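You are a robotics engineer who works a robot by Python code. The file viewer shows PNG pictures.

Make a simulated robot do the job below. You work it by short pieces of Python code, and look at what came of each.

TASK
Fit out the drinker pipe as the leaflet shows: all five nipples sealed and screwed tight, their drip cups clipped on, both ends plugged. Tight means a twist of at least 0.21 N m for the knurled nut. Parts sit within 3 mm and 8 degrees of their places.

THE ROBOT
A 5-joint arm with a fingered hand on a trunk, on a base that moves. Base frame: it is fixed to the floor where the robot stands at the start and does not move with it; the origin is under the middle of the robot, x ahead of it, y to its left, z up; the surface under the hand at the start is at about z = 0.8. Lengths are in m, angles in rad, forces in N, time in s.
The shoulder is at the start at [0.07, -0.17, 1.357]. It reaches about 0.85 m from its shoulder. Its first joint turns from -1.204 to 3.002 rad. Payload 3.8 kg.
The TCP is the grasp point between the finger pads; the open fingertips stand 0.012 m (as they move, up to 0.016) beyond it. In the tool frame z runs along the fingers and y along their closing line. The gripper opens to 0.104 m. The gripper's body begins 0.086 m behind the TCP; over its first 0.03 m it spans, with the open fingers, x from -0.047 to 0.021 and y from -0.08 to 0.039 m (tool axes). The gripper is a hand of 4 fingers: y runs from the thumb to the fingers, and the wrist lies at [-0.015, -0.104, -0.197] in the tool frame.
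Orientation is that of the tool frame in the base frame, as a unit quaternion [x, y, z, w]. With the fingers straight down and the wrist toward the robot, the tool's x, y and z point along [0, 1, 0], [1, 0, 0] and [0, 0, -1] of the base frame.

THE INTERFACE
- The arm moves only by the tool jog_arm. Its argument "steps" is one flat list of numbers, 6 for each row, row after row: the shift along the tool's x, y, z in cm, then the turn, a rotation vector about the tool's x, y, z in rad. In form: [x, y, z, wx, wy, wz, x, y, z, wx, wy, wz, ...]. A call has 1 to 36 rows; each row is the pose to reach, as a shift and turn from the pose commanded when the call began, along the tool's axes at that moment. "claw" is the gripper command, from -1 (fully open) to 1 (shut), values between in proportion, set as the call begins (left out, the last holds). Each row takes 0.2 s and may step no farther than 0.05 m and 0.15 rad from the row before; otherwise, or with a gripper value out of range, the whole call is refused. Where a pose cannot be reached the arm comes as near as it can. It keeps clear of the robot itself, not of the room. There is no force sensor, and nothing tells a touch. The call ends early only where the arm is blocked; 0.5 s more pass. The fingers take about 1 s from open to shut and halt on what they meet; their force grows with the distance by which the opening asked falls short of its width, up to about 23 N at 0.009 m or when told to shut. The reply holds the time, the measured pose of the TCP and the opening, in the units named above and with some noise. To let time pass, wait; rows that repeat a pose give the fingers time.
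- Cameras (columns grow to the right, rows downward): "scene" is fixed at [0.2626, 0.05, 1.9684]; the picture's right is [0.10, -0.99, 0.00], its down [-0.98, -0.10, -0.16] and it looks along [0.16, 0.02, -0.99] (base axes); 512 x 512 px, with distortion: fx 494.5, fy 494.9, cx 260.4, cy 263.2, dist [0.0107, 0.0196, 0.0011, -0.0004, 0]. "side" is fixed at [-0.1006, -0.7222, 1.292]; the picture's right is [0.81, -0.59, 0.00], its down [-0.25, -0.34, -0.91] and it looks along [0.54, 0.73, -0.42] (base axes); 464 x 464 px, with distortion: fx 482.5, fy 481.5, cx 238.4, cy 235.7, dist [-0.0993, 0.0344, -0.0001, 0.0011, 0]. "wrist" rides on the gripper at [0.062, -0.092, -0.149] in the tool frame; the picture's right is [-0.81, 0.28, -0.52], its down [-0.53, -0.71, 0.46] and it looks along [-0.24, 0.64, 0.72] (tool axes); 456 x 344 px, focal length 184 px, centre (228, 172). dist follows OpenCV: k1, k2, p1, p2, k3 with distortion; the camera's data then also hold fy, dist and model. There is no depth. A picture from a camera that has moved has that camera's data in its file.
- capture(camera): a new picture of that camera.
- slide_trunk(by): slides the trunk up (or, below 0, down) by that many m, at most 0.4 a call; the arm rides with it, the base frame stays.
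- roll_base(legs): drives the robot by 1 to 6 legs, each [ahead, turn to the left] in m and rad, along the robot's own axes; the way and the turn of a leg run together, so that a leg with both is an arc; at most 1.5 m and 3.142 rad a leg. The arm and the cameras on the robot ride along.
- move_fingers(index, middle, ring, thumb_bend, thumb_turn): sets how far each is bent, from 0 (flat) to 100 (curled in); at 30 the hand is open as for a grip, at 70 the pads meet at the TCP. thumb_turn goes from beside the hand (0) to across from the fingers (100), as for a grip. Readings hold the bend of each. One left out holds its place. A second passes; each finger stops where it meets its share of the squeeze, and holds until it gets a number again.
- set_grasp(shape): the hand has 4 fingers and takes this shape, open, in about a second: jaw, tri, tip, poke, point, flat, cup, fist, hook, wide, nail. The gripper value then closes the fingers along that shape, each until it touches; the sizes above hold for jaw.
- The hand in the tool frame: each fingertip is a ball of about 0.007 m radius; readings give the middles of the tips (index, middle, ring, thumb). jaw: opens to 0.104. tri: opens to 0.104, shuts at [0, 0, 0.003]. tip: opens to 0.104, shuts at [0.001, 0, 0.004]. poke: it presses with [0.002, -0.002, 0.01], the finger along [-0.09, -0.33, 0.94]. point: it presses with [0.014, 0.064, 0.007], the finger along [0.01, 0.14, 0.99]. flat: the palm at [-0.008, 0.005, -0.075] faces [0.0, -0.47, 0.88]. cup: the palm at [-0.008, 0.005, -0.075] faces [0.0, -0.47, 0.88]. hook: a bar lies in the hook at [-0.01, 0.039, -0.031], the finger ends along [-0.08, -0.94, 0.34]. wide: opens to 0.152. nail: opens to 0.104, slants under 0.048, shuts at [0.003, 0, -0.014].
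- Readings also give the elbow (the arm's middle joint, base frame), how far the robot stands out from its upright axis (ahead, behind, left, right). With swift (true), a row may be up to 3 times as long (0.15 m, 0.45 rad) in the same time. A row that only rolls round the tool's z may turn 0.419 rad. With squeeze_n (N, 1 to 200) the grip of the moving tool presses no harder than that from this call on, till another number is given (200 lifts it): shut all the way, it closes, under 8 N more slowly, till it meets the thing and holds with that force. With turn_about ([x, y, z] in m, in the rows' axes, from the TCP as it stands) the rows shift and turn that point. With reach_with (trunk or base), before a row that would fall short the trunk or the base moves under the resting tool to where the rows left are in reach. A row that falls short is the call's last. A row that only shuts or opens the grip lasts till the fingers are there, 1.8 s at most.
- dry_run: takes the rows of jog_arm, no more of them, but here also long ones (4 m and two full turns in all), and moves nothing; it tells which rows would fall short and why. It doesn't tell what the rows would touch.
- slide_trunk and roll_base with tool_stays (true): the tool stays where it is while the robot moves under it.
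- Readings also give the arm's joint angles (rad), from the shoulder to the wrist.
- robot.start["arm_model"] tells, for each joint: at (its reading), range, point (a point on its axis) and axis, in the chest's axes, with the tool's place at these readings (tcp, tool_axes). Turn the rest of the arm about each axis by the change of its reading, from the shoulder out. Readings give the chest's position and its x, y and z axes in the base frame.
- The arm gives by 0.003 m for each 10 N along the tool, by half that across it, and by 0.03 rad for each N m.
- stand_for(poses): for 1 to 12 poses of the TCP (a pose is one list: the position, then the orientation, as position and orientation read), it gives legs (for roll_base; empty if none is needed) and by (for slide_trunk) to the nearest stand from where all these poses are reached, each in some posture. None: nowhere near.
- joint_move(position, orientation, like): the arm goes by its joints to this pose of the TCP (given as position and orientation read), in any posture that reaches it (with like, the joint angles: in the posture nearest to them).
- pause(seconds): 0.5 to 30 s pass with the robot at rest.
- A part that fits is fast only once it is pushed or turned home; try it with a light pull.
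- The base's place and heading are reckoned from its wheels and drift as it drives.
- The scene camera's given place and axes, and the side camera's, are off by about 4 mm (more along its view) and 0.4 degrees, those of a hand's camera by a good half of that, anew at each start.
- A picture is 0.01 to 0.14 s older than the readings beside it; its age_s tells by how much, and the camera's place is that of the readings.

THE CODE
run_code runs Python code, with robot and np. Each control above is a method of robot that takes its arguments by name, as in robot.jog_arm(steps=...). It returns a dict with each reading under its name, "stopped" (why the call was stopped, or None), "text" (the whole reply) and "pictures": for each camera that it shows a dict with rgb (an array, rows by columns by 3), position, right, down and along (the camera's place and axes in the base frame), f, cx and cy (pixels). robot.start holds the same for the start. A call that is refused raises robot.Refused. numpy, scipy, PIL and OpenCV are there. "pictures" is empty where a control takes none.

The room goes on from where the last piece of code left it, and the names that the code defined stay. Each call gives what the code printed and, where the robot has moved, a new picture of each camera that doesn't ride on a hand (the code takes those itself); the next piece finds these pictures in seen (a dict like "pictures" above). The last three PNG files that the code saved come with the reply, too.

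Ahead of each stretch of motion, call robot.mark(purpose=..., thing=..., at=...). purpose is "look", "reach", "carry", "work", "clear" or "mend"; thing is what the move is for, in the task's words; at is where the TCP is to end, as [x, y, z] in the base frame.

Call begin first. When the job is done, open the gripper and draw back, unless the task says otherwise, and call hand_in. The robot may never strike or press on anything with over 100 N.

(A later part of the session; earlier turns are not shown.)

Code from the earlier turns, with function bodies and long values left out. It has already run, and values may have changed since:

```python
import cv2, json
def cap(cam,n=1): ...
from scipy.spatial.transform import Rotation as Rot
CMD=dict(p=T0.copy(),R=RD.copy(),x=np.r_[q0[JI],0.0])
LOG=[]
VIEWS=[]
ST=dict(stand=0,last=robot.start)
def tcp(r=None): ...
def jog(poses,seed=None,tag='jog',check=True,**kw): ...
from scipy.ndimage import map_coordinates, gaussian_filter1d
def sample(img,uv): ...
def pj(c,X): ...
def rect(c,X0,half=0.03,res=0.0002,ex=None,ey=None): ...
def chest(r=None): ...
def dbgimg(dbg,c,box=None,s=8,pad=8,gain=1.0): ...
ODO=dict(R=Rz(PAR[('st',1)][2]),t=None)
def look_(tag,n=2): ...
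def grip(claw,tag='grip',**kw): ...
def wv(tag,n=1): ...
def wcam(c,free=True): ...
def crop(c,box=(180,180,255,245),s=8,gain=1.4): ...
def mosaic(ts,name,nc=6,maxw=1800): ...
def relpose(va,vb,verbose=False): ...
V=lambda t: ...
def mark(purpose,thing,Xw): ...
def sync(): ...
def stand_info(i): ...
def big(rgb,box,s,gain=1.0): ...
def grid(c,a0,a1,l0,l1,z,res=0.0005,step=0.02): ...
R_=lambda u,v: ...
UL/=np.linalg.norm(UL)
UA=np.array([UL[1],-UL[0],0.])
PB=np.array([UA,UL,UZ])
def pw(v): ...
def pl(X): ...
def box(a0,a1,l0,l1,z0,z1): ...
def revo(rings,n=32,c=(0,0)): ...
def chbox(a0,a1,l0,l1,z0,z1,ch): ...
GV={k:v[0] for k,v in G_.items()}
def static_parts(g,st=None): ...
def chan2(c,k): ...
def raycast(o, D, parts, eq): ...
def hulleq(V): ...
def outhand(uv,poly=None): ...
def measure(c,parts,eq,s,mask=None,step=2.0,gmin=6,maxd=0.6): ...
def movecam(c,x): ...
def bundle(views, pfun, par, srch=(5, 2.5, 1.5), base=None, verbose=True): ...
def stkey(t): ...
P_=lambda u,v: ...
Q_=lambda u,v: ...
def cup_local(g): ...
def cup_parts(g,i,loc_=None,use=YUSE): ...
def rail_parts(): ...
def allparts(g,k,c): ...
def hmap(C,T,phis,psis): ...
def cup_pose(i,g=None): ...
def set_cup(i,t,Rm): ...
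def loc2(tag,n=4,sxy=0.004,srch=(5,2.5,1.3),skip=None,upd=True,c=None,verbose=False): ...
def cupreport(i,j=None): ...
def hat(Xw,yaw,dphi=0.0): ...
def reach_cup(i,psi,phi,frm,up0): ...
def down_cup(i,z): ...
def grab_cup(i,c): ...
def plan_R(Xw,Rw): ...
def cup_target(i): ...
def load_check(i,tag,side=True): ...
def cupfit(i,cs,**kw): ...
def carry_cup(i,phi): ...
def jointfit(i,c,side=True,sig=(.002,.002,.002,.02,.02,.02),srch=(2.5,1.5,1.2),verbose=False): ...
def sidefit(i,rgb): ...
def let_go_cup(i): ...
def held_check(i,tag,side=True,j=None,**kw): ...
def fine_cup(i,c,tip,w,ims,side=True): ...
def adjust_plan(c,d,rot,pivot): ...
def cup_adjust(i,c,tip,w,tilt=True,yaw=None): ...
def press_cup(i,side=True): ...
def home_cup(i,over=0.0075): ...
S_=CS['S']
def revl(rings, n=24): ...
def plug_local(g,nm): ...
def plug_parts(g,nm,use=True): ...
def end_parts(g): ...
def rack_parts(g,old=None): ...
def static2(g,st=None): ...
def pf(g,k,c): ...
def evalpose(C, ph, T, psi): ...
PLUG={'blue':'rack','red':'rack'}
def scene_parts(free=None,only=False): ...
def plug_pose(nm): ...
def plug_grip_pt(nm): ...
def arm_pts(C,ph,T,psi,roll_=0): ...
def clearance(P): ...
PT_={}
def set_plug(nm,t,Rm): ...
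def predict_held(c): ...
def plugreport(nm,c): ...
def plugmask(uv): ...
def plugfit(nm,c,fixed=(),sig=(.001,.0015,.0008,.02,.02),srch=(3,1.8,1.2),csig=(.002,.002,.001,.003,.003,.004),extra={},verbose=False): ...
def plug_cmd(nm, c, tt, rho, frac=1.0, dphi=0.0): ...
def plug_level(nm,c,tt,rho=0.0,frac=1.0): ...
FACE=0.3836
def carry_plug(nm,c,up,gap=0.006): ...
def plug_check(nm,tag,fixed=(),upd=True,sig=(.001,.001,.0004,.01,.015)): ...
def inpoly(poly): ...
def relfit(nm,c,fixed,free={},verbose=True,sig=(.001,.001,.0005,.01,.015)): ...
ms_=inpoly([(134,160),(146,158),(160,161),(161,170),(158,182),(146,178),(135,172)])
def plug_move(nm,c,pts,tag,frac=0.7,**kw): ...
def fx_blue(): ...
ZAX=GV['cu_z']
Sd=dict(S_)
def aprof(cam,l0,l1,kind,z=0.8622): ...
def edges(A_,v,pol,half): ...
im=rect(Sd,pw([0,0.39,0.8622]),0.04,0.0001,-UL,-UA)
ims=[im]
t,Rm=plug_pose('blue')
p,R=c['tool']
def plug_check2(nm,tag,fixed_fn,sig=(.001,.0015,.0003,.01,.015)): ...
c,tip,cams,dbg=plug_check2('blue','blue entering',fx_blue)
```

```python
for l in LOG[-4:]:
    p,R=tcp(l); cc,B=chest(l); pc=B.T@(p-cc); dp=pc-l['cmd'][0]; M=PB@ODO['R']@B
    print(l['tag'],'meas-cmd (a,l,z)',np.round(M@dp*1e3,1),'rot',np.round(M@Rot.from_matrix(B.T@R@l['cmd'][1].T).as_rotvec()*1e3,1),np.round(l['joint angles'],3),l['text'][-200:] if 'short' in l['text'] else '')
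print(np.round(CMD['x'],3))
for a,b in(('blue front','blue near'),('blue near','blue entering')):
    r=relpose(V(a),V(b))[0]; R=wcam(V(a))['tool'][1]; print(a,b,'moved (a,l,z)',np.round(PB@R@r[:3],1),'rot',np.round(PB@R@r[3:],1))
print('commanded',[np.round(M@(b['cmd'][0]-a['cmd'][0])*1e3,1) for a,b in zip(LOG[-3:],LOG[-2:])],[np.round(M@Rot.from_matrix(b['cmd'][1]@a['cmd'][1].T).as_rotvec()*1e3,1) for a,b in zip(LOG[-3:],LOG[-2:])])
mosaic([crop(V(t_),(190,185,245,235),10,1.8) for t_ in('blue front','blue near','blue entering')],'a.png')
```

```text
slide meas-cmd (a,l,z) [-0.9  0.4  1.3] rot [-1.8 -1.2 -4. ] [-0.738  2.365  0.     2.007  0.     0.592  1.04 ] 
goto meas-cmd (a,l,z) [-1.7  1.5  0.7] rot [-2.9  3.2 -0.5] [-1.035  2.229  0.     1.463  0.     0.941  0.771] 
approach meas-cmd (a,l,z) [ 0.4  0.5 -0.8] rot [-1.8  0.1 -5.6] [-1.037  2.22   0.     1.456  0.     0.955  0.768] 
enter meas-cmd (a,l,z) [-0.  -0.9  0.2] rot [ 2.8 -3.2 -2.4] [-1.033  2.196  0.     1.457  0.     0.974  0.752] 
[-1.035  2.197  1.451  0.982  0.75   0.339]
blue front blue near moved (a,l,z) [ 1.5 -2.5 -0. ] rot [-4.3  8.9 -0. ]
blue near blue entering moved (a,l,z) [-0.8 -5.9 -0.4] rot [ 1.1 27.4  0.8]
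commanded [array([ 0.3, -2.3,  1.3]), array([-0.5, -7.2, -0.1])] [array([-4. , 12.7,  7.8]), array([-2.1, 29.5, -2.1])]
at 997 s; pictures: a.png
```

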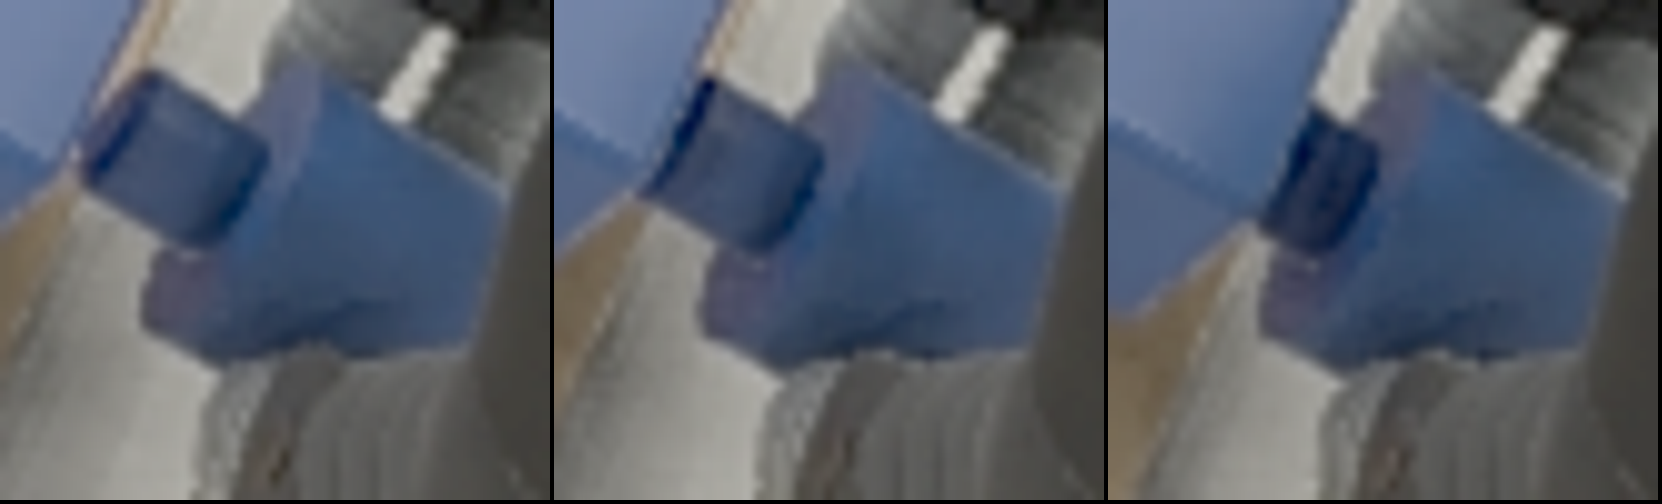

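```python
import inspect
t,Rm=plug_pose('blue'); print(pl(t)*1e3)
```

```text
[ -0.9575 394.4548 861.7485]
at 997 s; pictures: none, as the robot has not moved
```

```python
mark('work','blue plug',pw([0,FACE+0.0152,ZAX+0.0025]))
r=plug_move('blue',c,[(-0.0005,0.3925,0.8620),(-0.0003,0.3905,0.8621),(-0.0002,0.3890,0.8621)],'push')
c,tip,cams,dbg=plug_check2('blue','b_in2',fx_blue)
```

```text
roll 1.3 margin 0.12
   plug face [ -1.1 390.  862.3] stem tip [ -1.  377.5 862.3] pitch,yaw [0.  0.4] grip pt in tool [-2.3 -0.6  3.5] tcp z 0.8659 cmd 0.8646
   fit [(211, 253), (35, 54)] [[0.0095, 0.0169, 0.0039], [-0.0088, 0.0183, 0.0027], [-0.0247, -0.0039, -0.0646], [0.0006, -0.0216, 0.0031]]
at 997 s; pictures: scene, side
```

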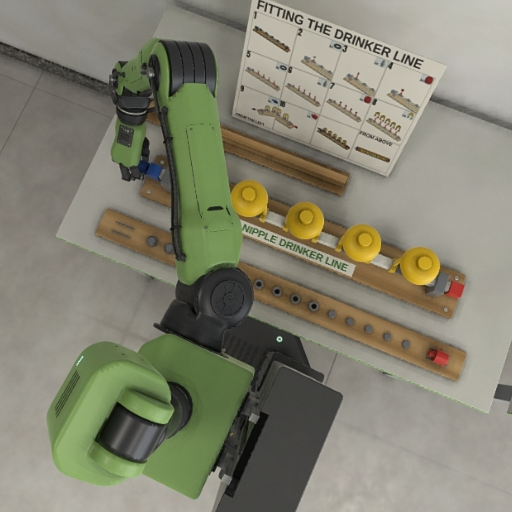

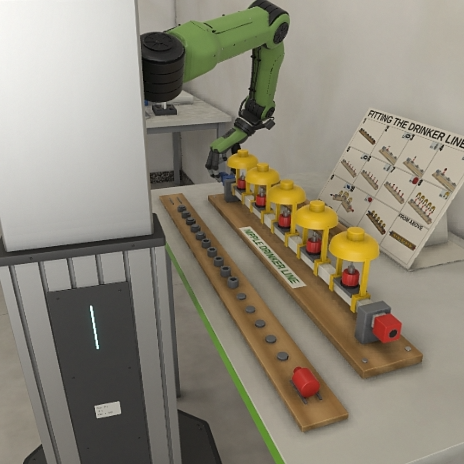

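```python
r=plug_move('blue',c,[(-0.0007,0.3880,0.8622),(-0.0005,0.3860,0.8622),(-0.0004,0.3840,0.8622),(-0.0004,0.3822,0.8622)],'push')
print(r['stopped'])
c,tip,cams,dbg=plug_check2('blue','b_in3',fx_blue)
```

```text
roll 1.9 margin 0.12
None
   plug face [ -0.7 382.9 862.4] stem tip [ -0.7 370.3 862.4] pitch,yaw [0.1 0.3] grip pt in tool [-1.2 -0.1  3.3] tcp z 0.8657 cmd 0.8645
   fit [(185, 227), (29, 61)] [[0.0091, 0.0176, 0.0037], [-0.0088, 0.0184, 0.0031], [-0.0247, -0.0039, -0.0646], [-0.0025, -0.02, 0.0019]]
at 999 s; pictures: scene, side
```

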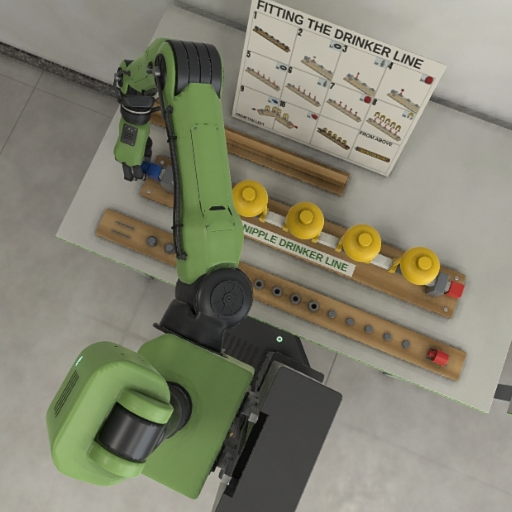

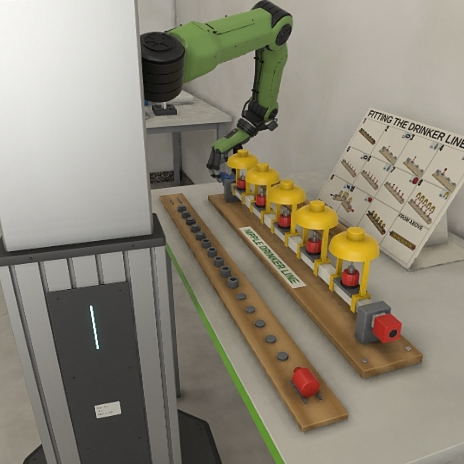

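```python
d=cams[1]
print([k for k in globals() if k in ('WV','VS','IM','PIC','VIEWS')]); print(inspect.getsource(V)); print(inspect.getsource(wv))
ims=[dbgimg(dbg[0],cams[0],box=(170,140,290,260),s=7,gain=1.3),crop(cams[0],(170,140,290,260),7,1.3),dbgimg(dbg[1],d,box=(130,150,185,195),s=15,gain=1.3),big(d['rgb'],(130,150,185,195),15,1.3)]
mosaic(ims,'m.png',2)
```

```text
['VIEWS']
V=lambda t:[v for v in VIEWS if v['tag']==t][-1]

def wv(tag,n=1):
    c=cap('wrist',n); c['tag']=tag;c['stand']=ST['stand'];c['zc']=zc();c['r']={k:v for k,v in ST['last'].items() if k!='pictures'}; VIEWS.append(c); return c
at 999 s; pictures: m.png
```

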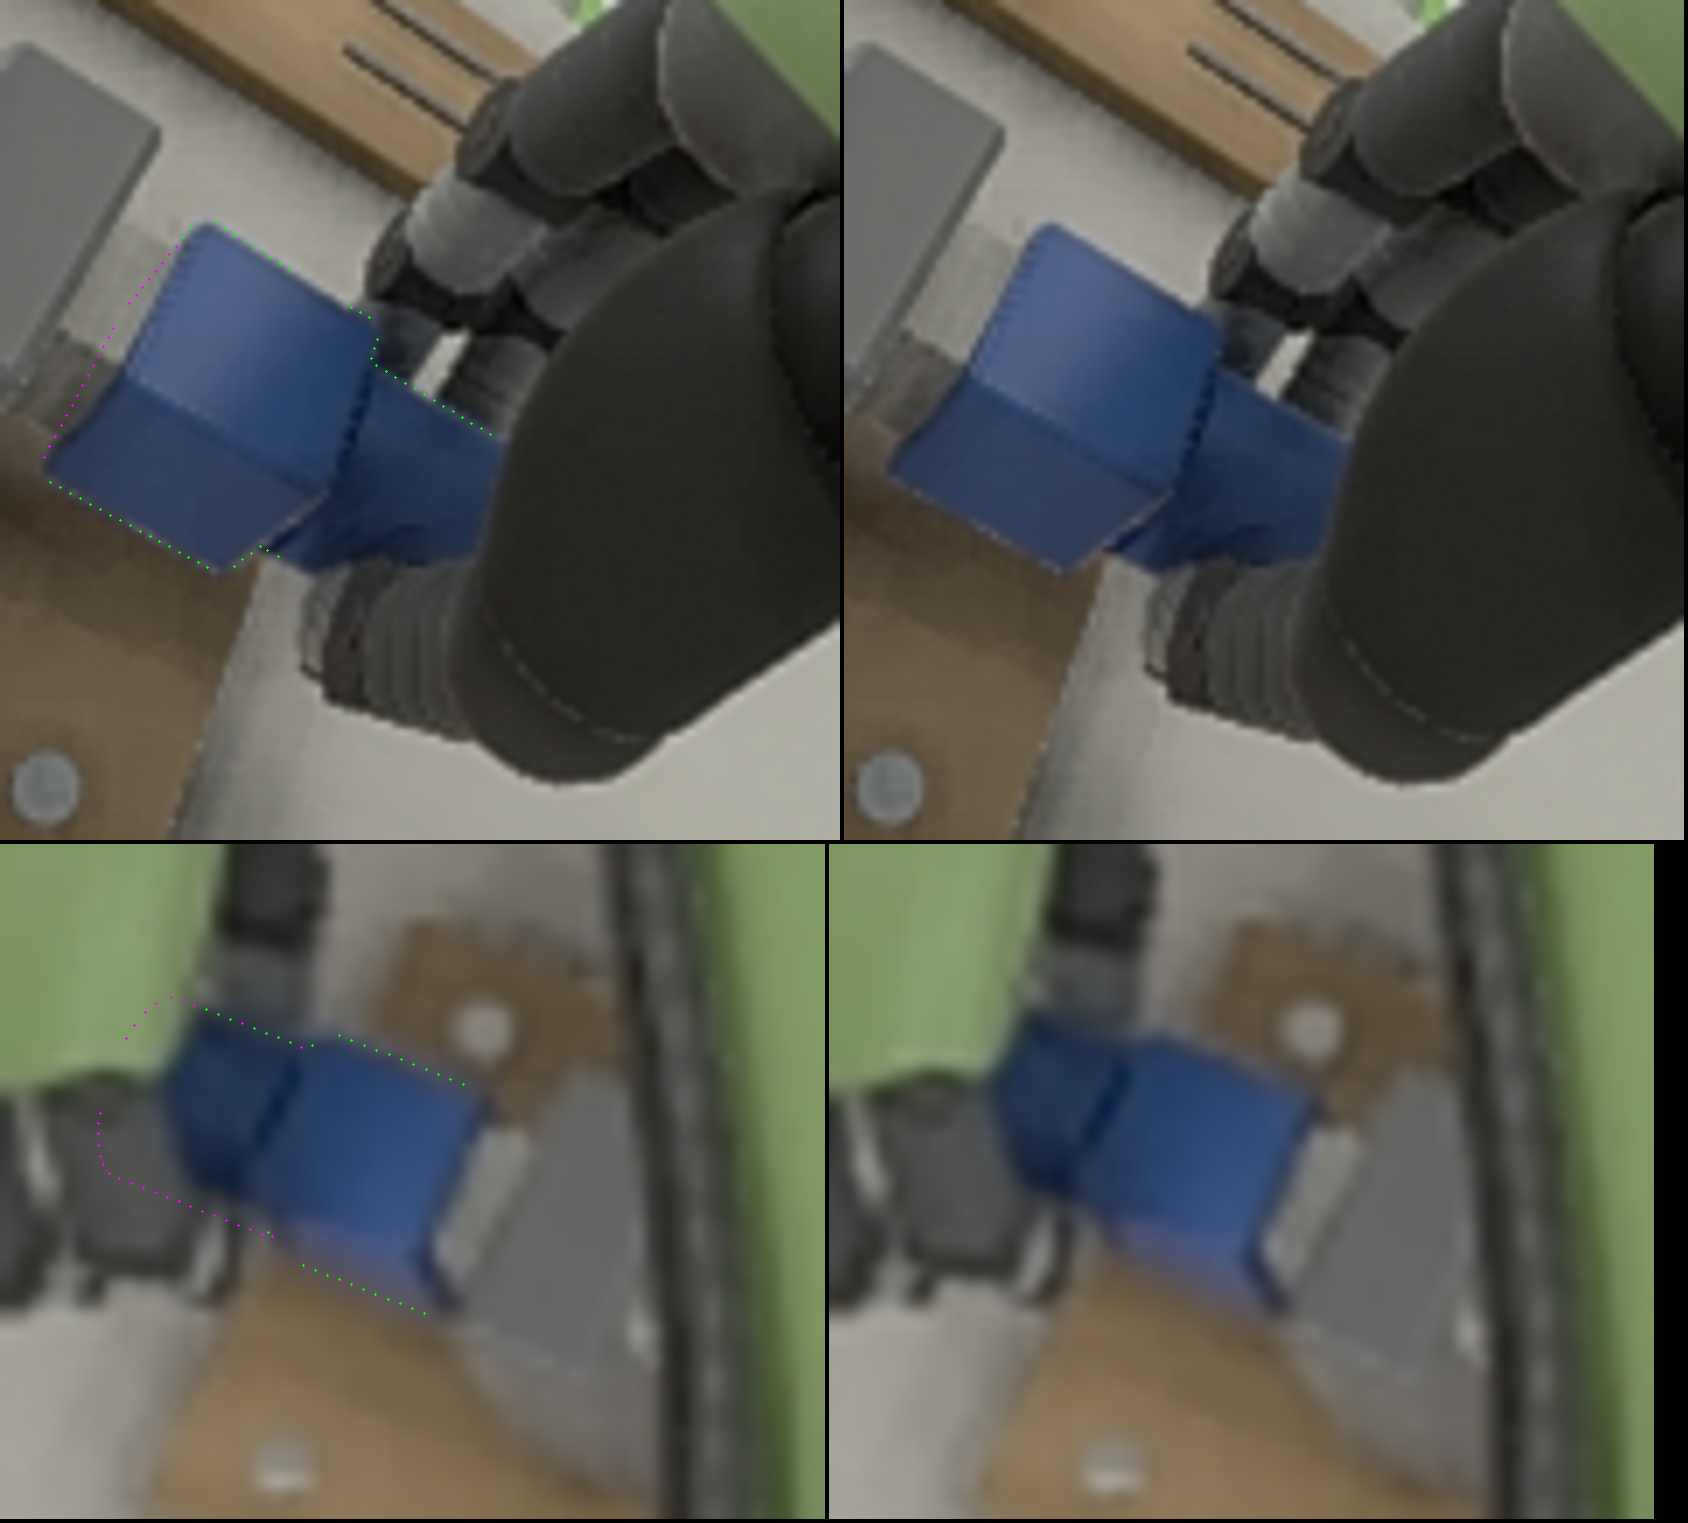

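```python
print([v['tag'] for v in VIEWS[-8:]])
vs=VIEWS[-4:]
mosaic([crop(v,(195,170,255,230),14,1.8) for v in vs],'m.png',2)
for v in vs:
    cc=wcam(v); print(v['tag'],np.round(pl(cc['tool'][0])*1e3,1),v['r']['fingertips'])
```

```text
['over blue', 'blue down', 'blue gripped', 'blue front', 'blue near', 'blue entering', 'b_in2', 'b_in3']
blue near [ -0.6 412.9 864.1] [[0.0095, 0.0169, 0.0039], [-0.0082, 0.0168, 0.0037], [-0.0247, -0.0039, -0.0646], [0.0006, -0.0216, 0.0031]]
blue entering [ -1.3 407.3 864.1] [[0.0095, 0.0169, 0.0039], [-0.0081, 0.0181, 0.0039], [-0.0247, -0.0039, -0.0646], [0.0006, -0.0216, 0.0031]]
b_in2 [ -1.3 403.2 864.1] [[0.0095, 0.0169, 0.0039], [-0.0088, 0.0183, 0.0027], [-0.0247, -0.0039, -0.0646], [0.0006, -0.0216, 0.0031]]
b_in3 [  0.4 396.6 864.4] [[0.0091, 0.0176, 0.0037], [-0.0088, 0.0184, 0.0031], [-0.0247, -0.0039, -0.0646], [-0.0025, -0.02, 0.0019]]
at 999 s; pictures: m.png
```

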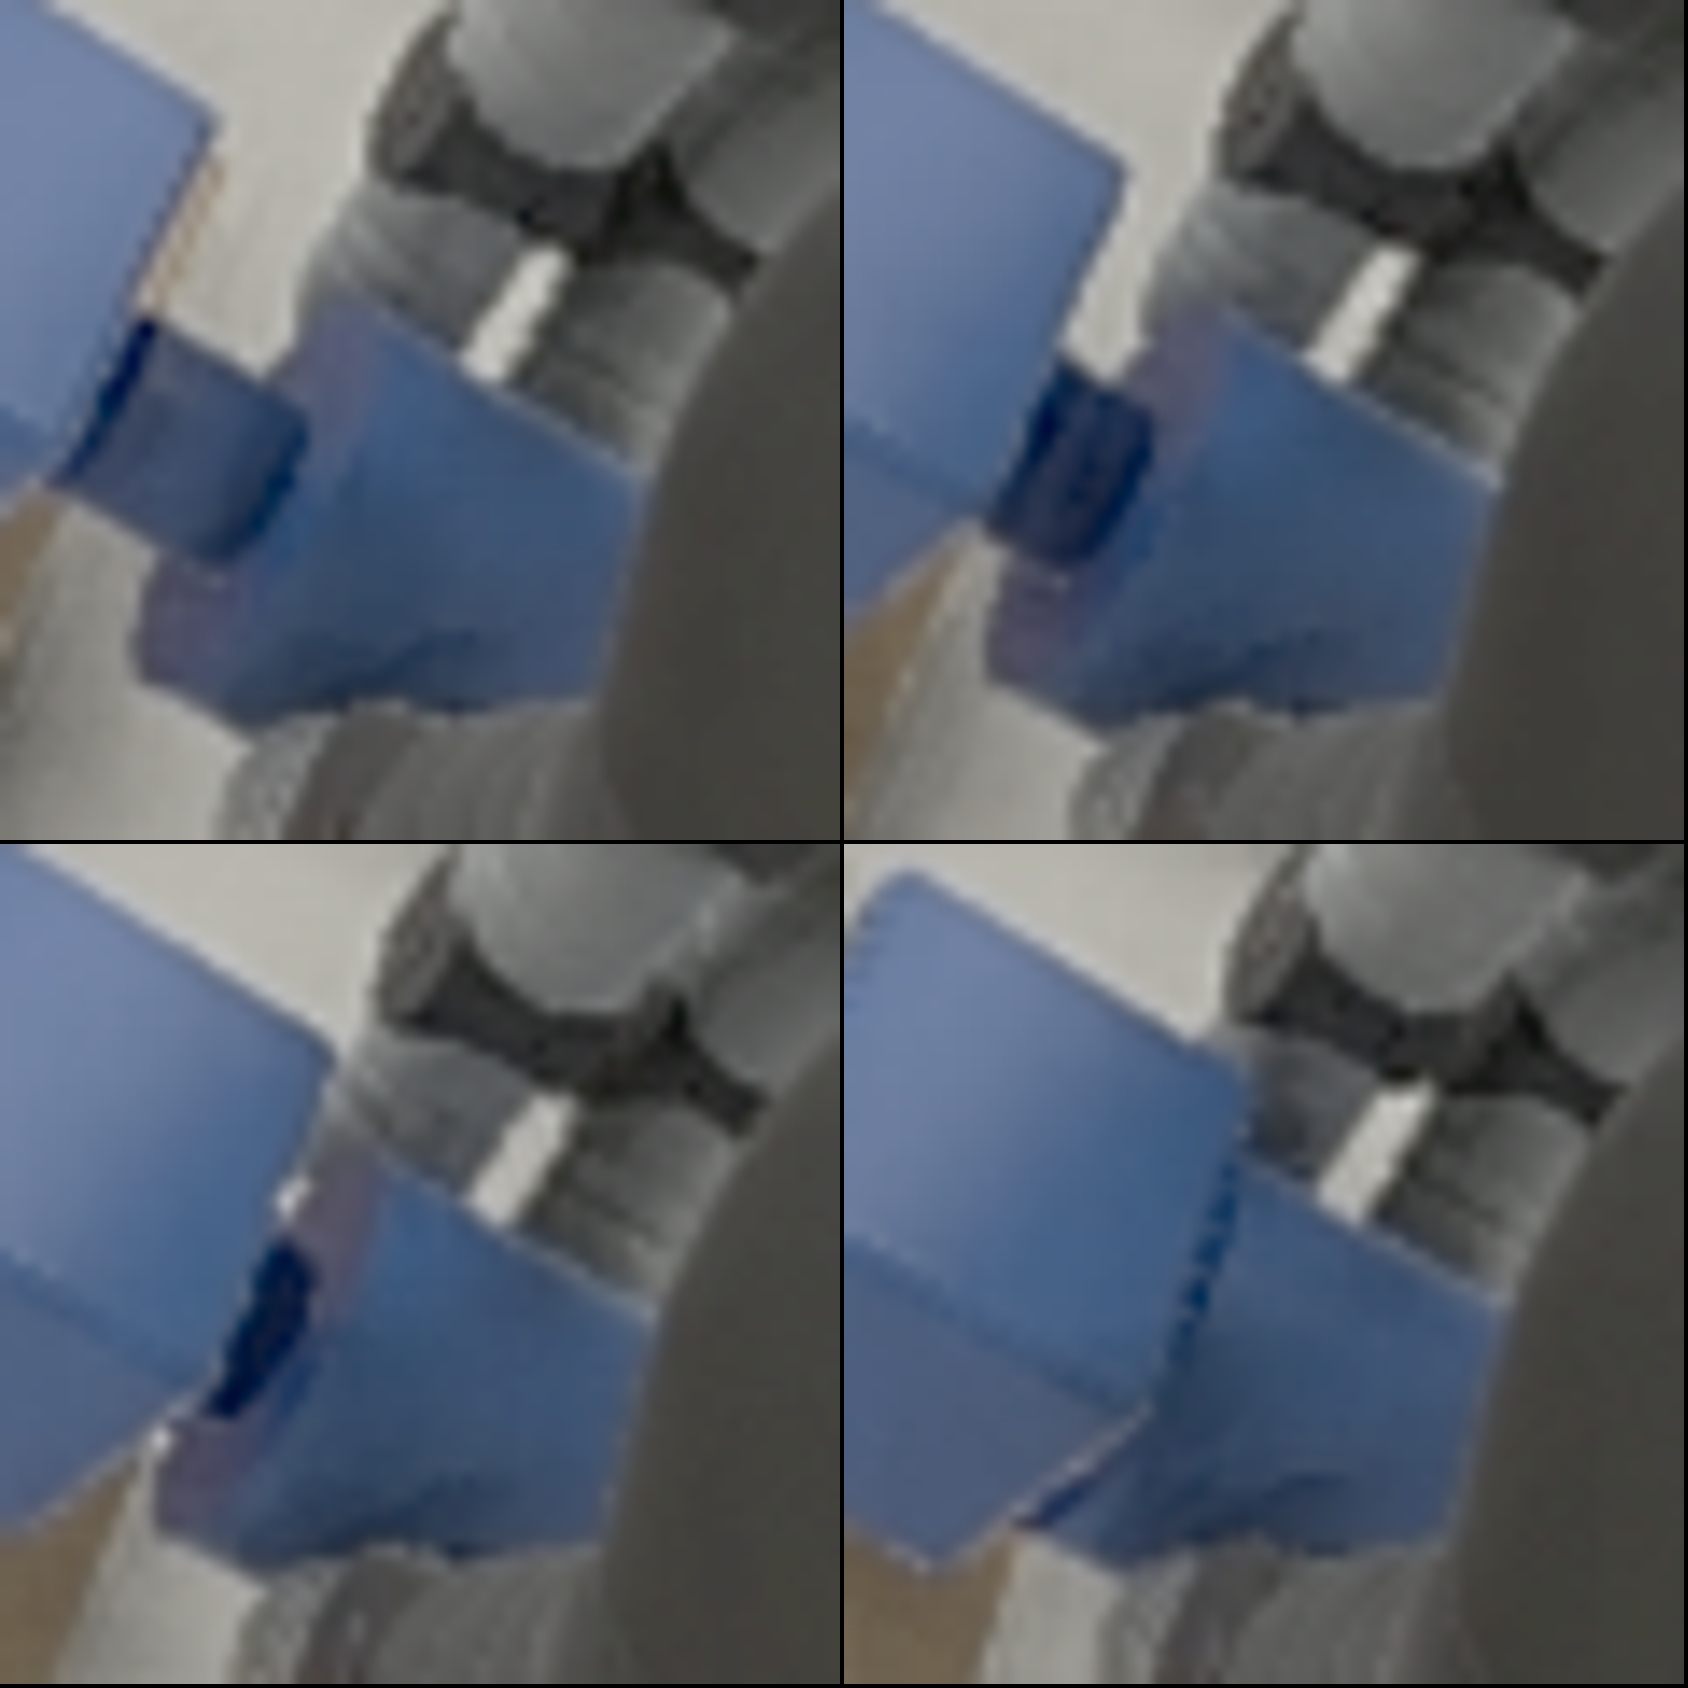

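```python
CM0=(CMD['p'].copy(),CMD['R'].copy(),CMD['x'].copy())
t0=pl(plug_pose('blue')[0])
r=plug_move('blue',c,[(t0[0],t0[1]-0.0013,t0[2]),(t0[0],t0[1]-0.0026,t0[2])],'press')
print(r['stopped'])
c,tip,cams,dbg=plug_check2('blue','b_in4',fx_blue)
vs=VIEWS[-2:]
for v in vs:
    cc=wcam(v); print(v['tag'],np.round(pl(cc['tool'][0])*1e3,1),v['r']['fingertips'])
print(np.round(pl(c['tool'][0])*1e3,1))
mosaic([crop(v,(170,160,255,245),10,1.8) for v in vs]+[big(d['rgb'],(130,150,185,195),15,1.3),big(cams[1]['rgb'],(130,150,185,195),15,1.3)],'m.png',2)
```

```text
roll 0.6 margin 0.12
None
   plug face [ -0.8 381.5 862.6] stem tip [ -0.8 368.9 862.5] pitch,yaw [0.3 0.1] grip pt in tool [-1.2 -0.3  3.1] tcp z 0.8658 cmd 0.8645
   fit [(186, 225), (28, 56)] [[0.0091, 0.0176, 0.0037], [-0.0088, 0.0184, 0.0031], [-0.0247, -0.0039, -0.0646], [-0.0025, -0.02, 0.0019]]
b_in3 [  0.4 396.6 864.4] [[0.0091, 0.0176, 0.0037], [-0.0088, 0.0184, 0.0031], [-0.0247, -0.0039, -0.0646], [-0.0025, -0.02, 0.0019]]
b_in4 [ -1.  396.  864.4] [[0.0091, 0.0176, 0.0037], [-0.0088, 0.0184, 0.0031], [-0.0247, -0.0039, -0.0646], [-0.0025, -0.02, 0.0019]]
[ -0.9 395.5 865.8]
at 999 s; pictures: scene, side, m.png
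```

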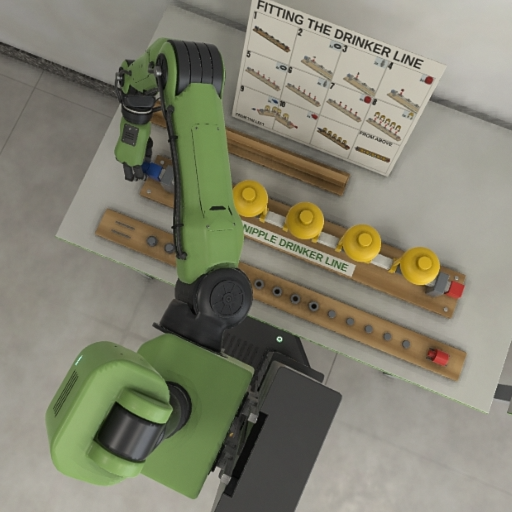

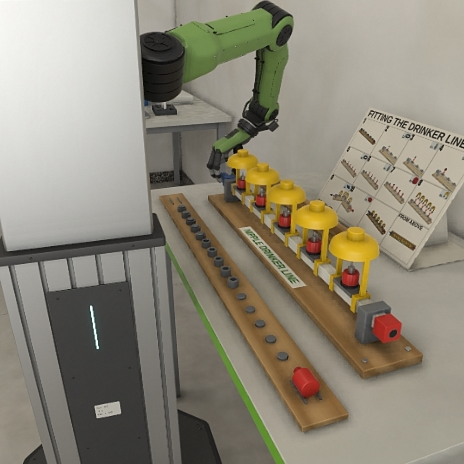

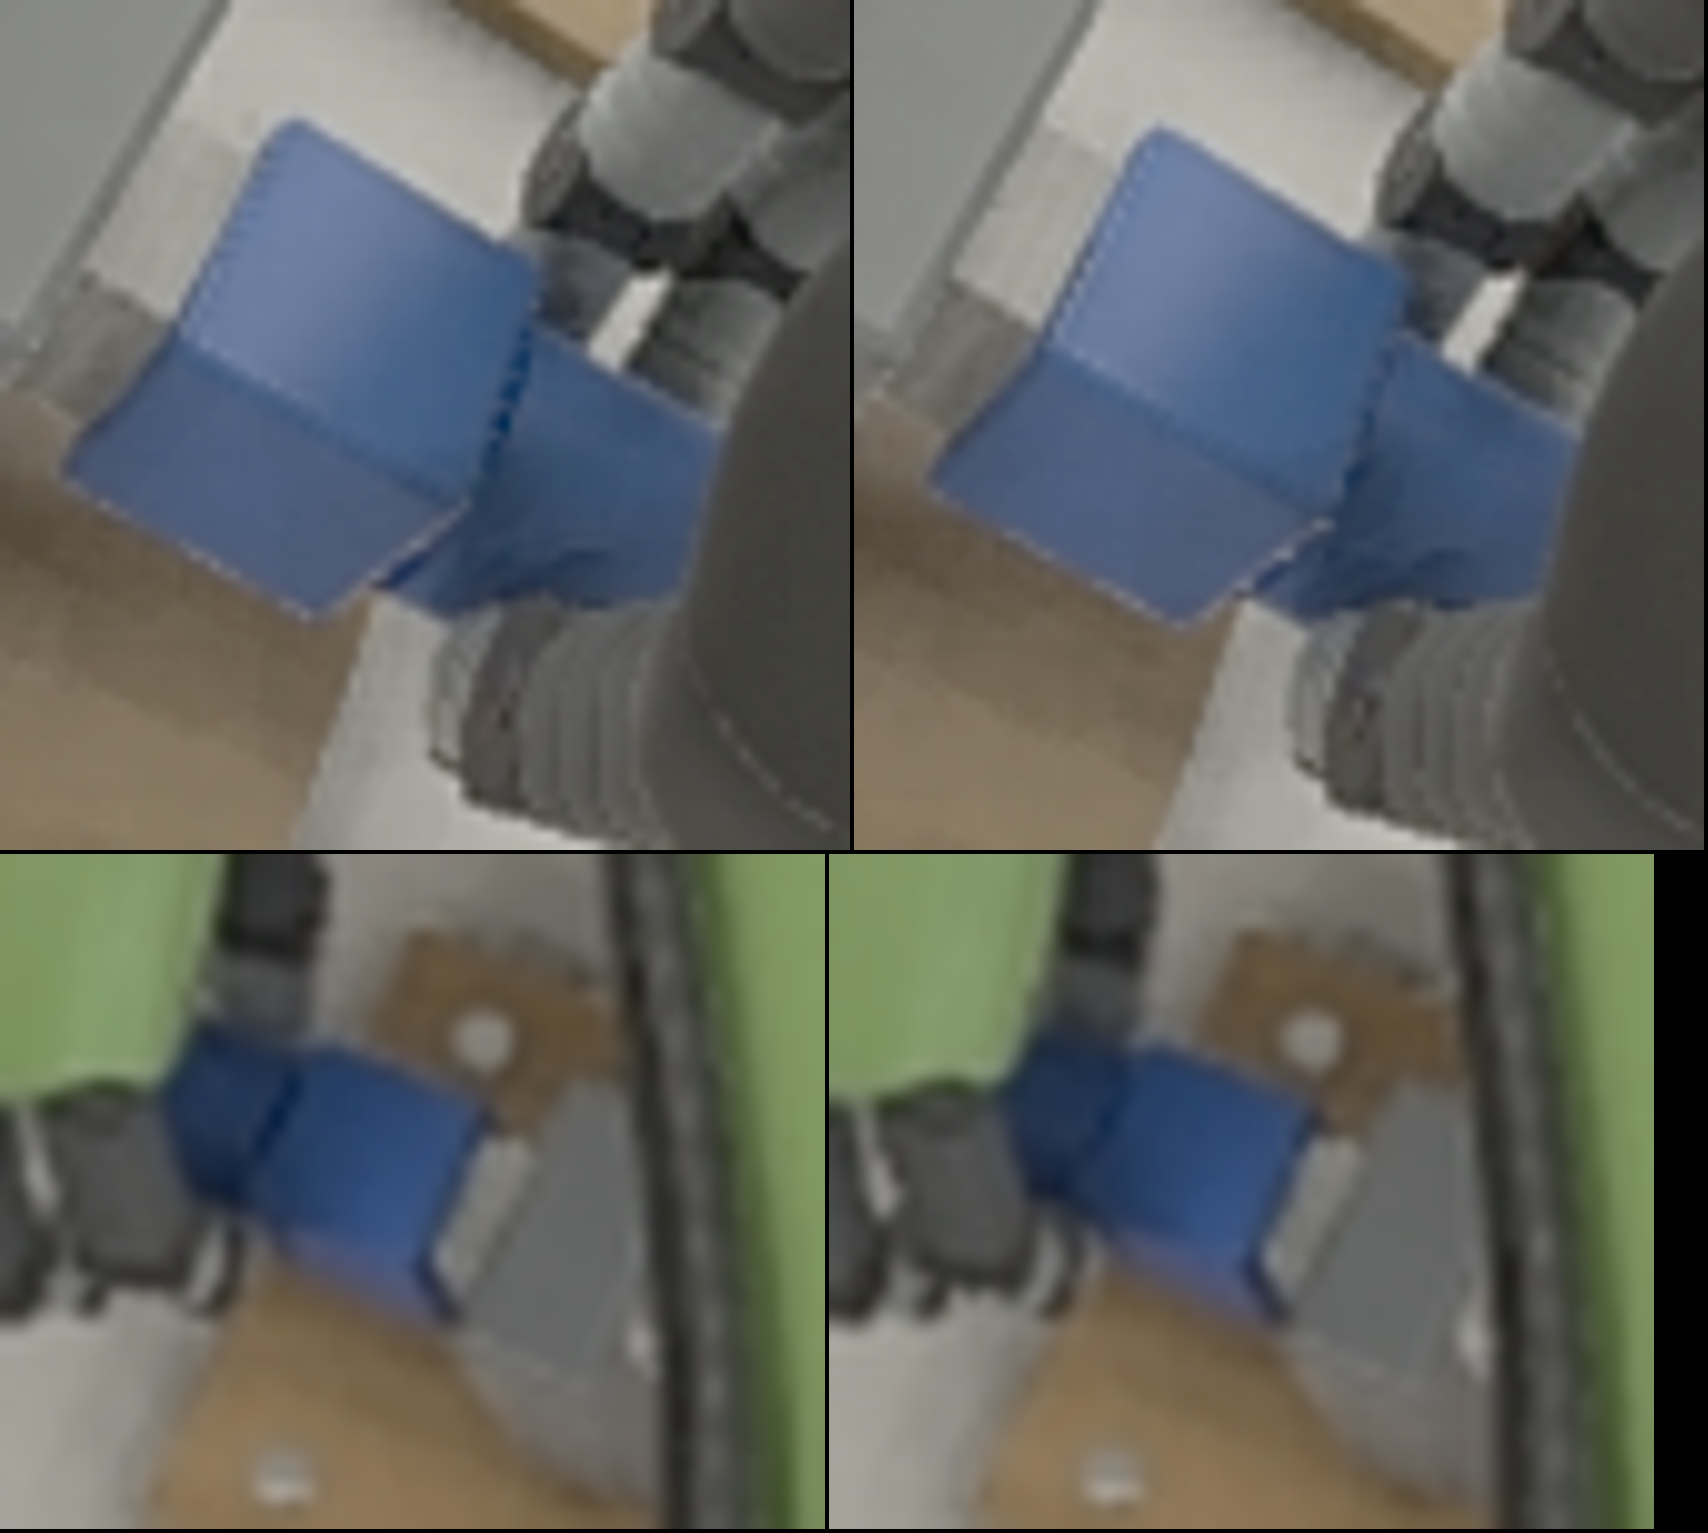

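```python
d4=cams[1]; c4=c
t0=pl(plug_pose('blue')[0])
r=plug_move('blue',c,[(t0[0],t0[1]-0.001,t0[2]),(t0[0],t0[1]-0.002,t0[2])],'press')
print(r['stopped'])
c,tip,cams,dbg=plug_check2('blue','b_in5',fx_blue)
vs=VIEWS[-2:]
for v in vs:
    cc=wcam(v); print(v['tag'],np.round(pl(cc['tool'][0])*1e3,1),v['r']['fingertips'])
print(np.round(pl(c['tool'][0])*1e3,1))
mosaic([crop(v,(170,160,255,245),10,1.8) for v in vs]+[big(d4['rgb'],(130,150,185,195),15,1.3),big(cams[1]['rgb'],(130,150,185,195),15,1.3)],'m.png',2)
```

```text
roll 0.4 margin 0.12
None
   plug face [ -0.7 379.5 862.6] stem tip [ -0.8 366.9 862.6] pitch,yaw [-0.2 -0.3] grip pt in tool [-1.3 -0.1  3.3] tcp z 0.8658 cmd 0.8644
   fit [(176, 224), (25, 58)] [[0.0091, 0.0176, 0.0037], [-0.0088, 0.0184, 0.0031], [-0.0247, -0.0039, -0.0646], [-0.0039, -0.0205, 0.002]]
b_in4 [ -1.  396.  864.4] [[0.0091, 0.0176, 0.0037], [-0.0088, 0.0184, 0.0031], [-0.0247, -0.0039, -0.0646], [-0.0025, -0.02, 0.0019]]
b_in5 [ -0.9 392.8 864.1] [[0.0091, 0.0176, 0.0037], [-0.0088, 0.0184, 0.0031], [-0.0247, -0.0039, -0.0646], [-0.0039, -0.0205, 0.002]]
[ -0.5 393.4 865.8]
at 1000 s; pictures: scene, side, m.png
```

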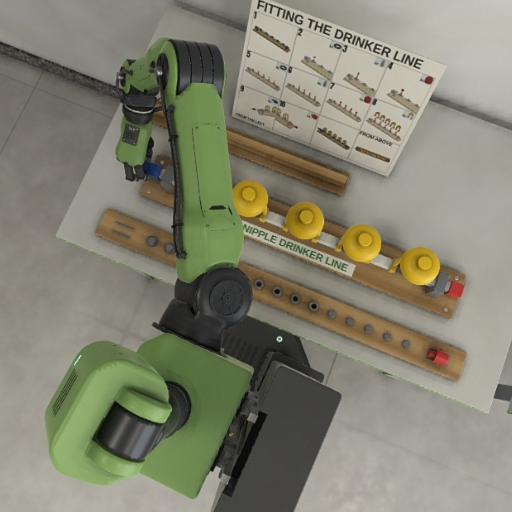

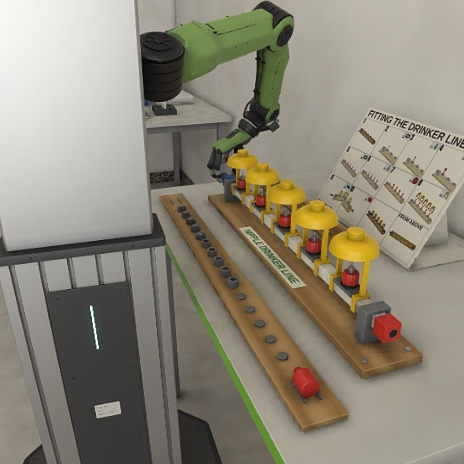

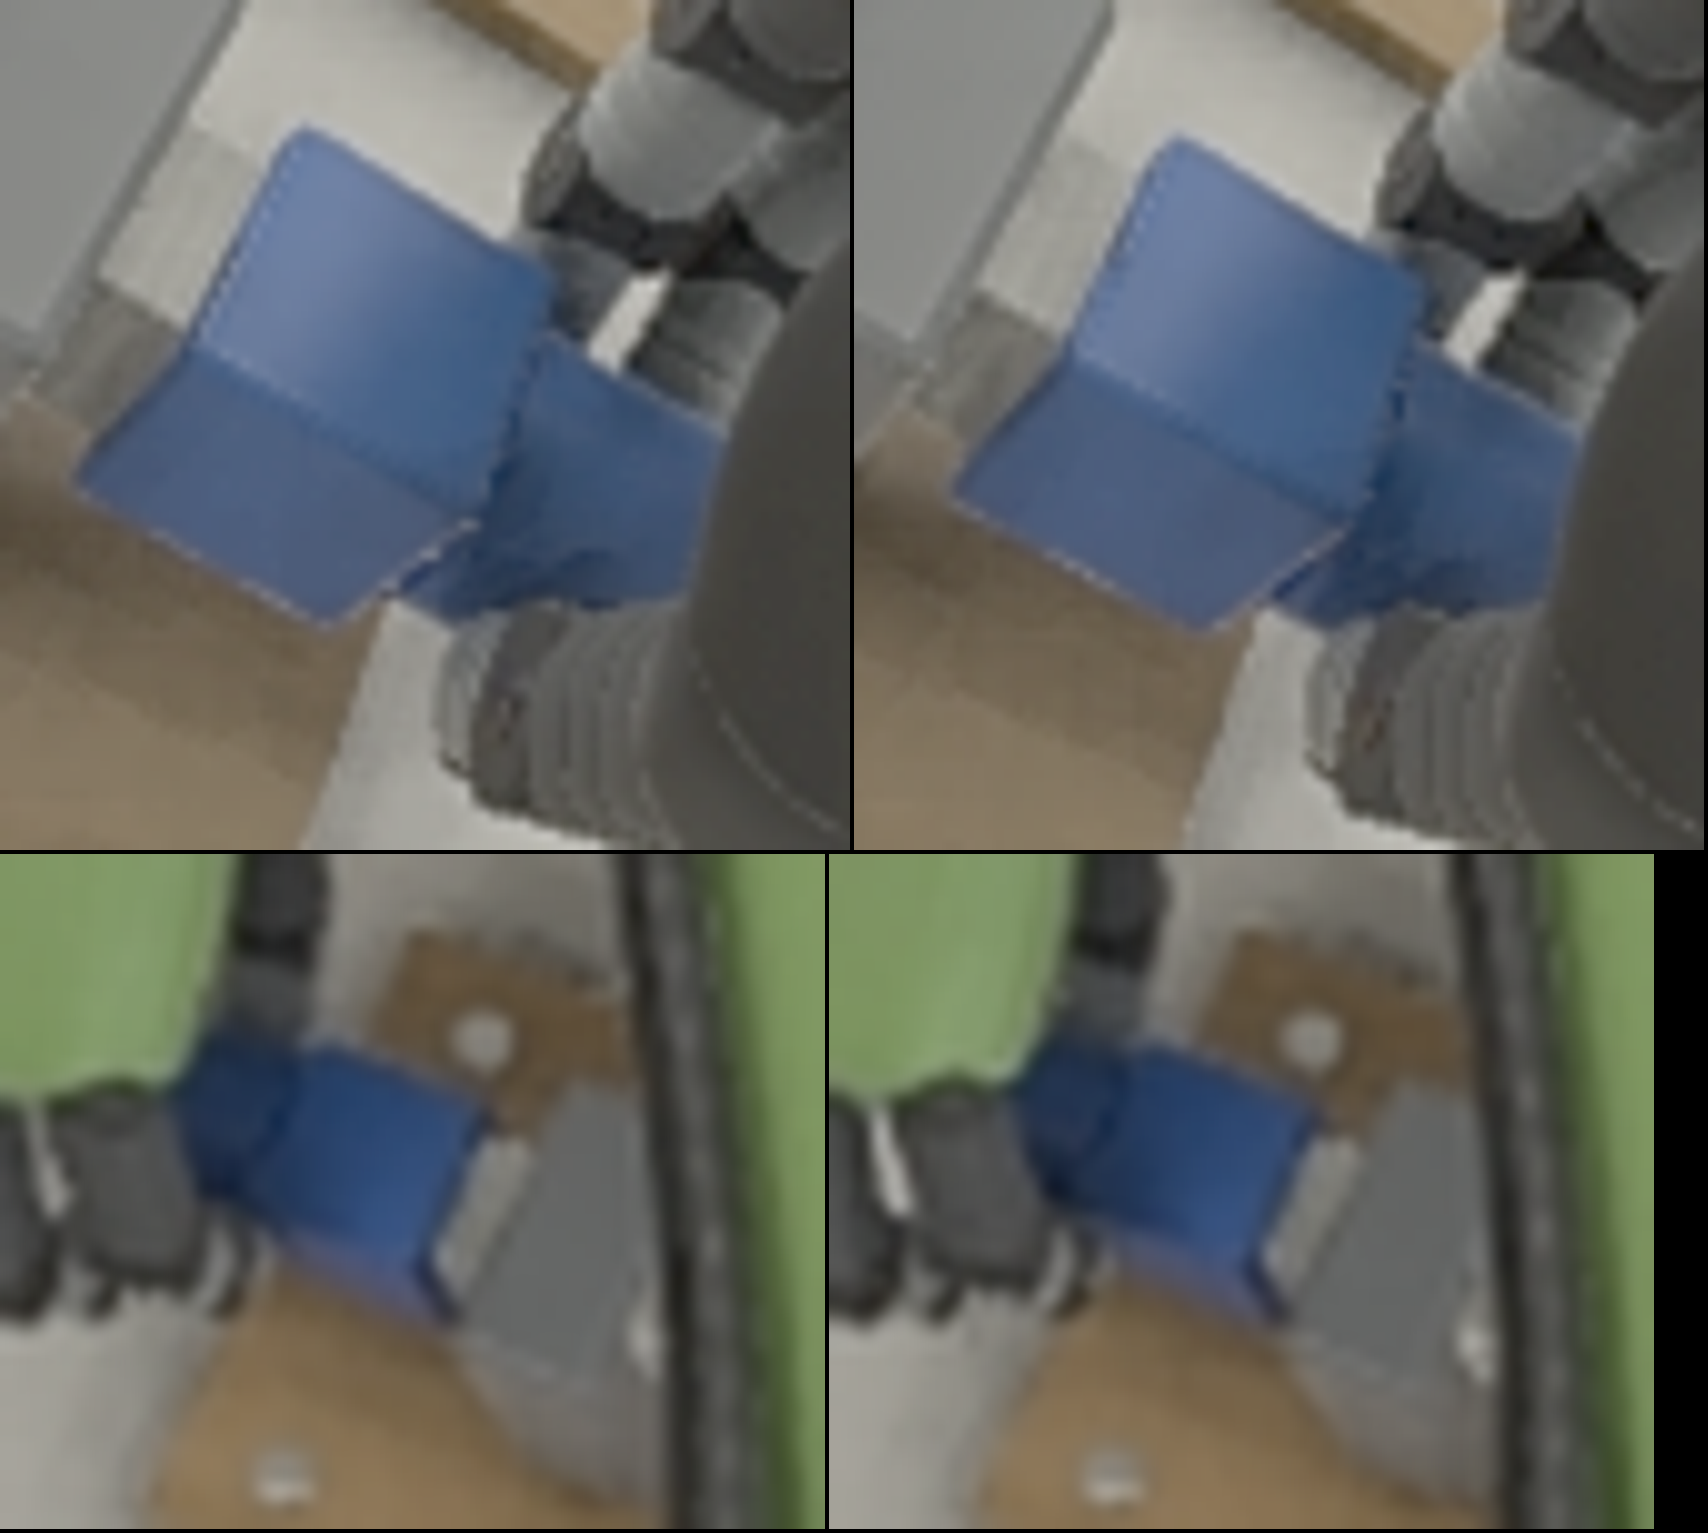

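```python
d5=cams[1]; c5=c
t0=pl(plug_pose('blue')[0])
r=plug_move('blue',c,[(t0[0],t0[1]+0.002,t0[2])],'ease')
c=look_('b_ease',4); print(np.round(pl(c['tool'][0])*1e3,1),ST['last']['fingertips'])
grip(1,'soft',squeeze_n=2); print(ST['last']['fingertips'],ST['last']['opening'])
c,tip,cams,dbg=plug_check2('blue','b_soft',fx_blue); d6=cams[1]
t0=pl(plug_pose('blue')[0])
r=plug_move('blue',c,[(t0[0],t0[1]+0.0015,t0[2]),(t0[0],t0[1]+0.003,t0[2]),(t0[0],t0[1]+0.0045,t0[2])],'pull')
c,tip,cams,dbg=plug_check2('blue','b_pull',fx_blue)
vs=VIEWS[-2:]
mosaic([crop(v,(170,160,255,245),10,1.8) for v in vs]+[big(d6['rgb'],(130,150,185,195),15,1.3),big(cams[1]['rgb'],(130,150,185,195),15,1.3)],'m.png',2)
```

```text
roll -0.4 margin 0.12
[ -0.8 393.2 864.2] [[0.0091, 0.0176, 0.0037], [-0.0094, 0.0181, 0.0041], [-0.0247, -0.0039, -0.0646], [-0.0039, -0.0205, 0.002]]
Traceback (most recent call last):
  File "code216", line 5, in <module>
    grip(1,'soft',squeeze_n=2); print(ST['last']['fingertips'],ST['last']['opening'])
                                                               ~~~~~~~~~~^^^^^^^^^^^
KeyError: 'opening'
at 1001 s; pictures: scene, side
```

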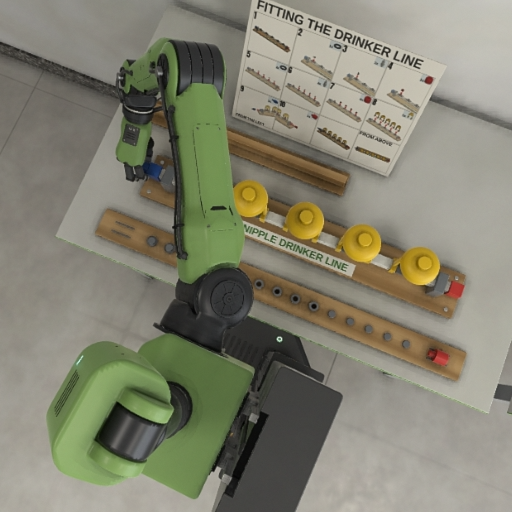

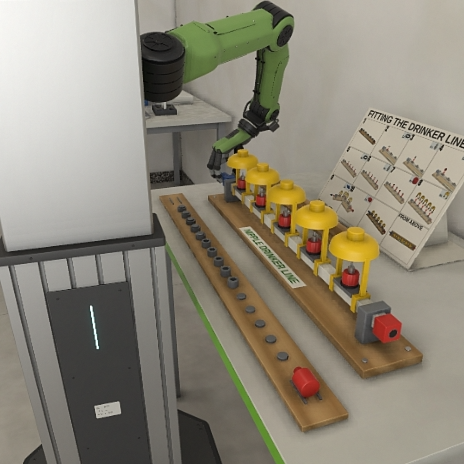

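```python
print({k:v for k,v in ST['last'].items() if k not in('pictures','text')})
c,tip,cams,dbg=plug_check2('blue','b_soft',fx_blue); d6=cams[1]; print(np.round(pl(c['tool'][0])*1e3,1))
t0=pl(plug_pose('blue')[0])
r=plug_move('blue',c,[(t0[0],t0[1]+0.0015,t0[2]),(t0[0],t0[1]+0.003,t0[2]),(t0[0],t0[1]+0.0045,t0[2])],'pull')
c,tip,cams,dbg=plug_check2('blue','b_pull',fx_blue); print(np.round(pl(c['tool'][0])*1e3,1))
vs=VIEWS[-2:]
mosaic([crop(v,(170,160,255,245),10,1.8) for v in vs]+[big(d6['rgb'],(130,150,185,195),15,1.3),big(cams[1]['rgb'],(130,150,185,195),15,1.3)],'m.png',2)
```

```text
{'stopped': None, 'time': 1001.3, 'position': [0.6471, 0.3586, 0.8636], 'orientation': [-0.603, 0.797, 0.031, -0.031], 'grip_width': 0.023, 'shape': 'tri', 'bend': [60.0, 60.0, 100.0, 61.0, 100.0], 'fingertips': [[0.0089, 0.0186, 0.0049], [-0.0088, 0.0204, 0.0038], [-0.0254, -0.0041, -0.0666], [-0.0042, -0.021, 0.0027]], 'joint angles': [-1.026, 2.135, 0.0, 1.447, 0.0, 1.035, 0.73], 'elbow': [0.6622, 0.1945, 1.2735], "joints allow a turn about the tool's z of": [0.0, -0.175], 'trunk travel left (down, up)': [-0.655, 0.285], 'robot x, y, heading': [0.1559, 0.1129, 1.244], 'stands out': [0.47, 0.272, 0.309, 0.574], 'chest position': [0.152, 0.115, 1.2026], 'chest axes': [[0.322, 0.9467, -0.0016], [-0.9467, 0.322, -0.0003], [0.0002, 0.0016, 1.0]]}
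   plug face [ -0.4 379.  862.7] stem tip [ -0.4 366.4 862.7] pitch,yaw [0.  0.1] grip pt in tool [-1.2 -0.5  3.2] tcp z 0.8659 cmd 0.8645
   fit [(175, 220), (27, 54)] [[0.0089, 0.0186, 0.0049], [-0.0088, 0.0204, 0.0038], [-0.0254, -0.0041, -0.0666], [-0.0042, -0.021, 0.0027]]
[ -0.6 393.  865.9]
   roll -1.1 margin 0.12
   plug face [ -0.6 379.7 862.4] stem tip [ -0.6 367.1 862.4] pitch,yaw [-0.1  0.1] grip pt in tool [-1.2 -0.7  3.3] tcp z 0.8656 cmd 0.8645
   fit [(176, 219), (29, 58)] [[0.0089, 0.0179, 0.0038], [-0.0077, 0.0201, 0.0042], [-0.0257, -0.0076, -0.0601], [-0.0013, -0.0218, 0.0029]]
[ -1.1 393.8 865.6]
at 1002 s; pictures: scene, side, m.png
```

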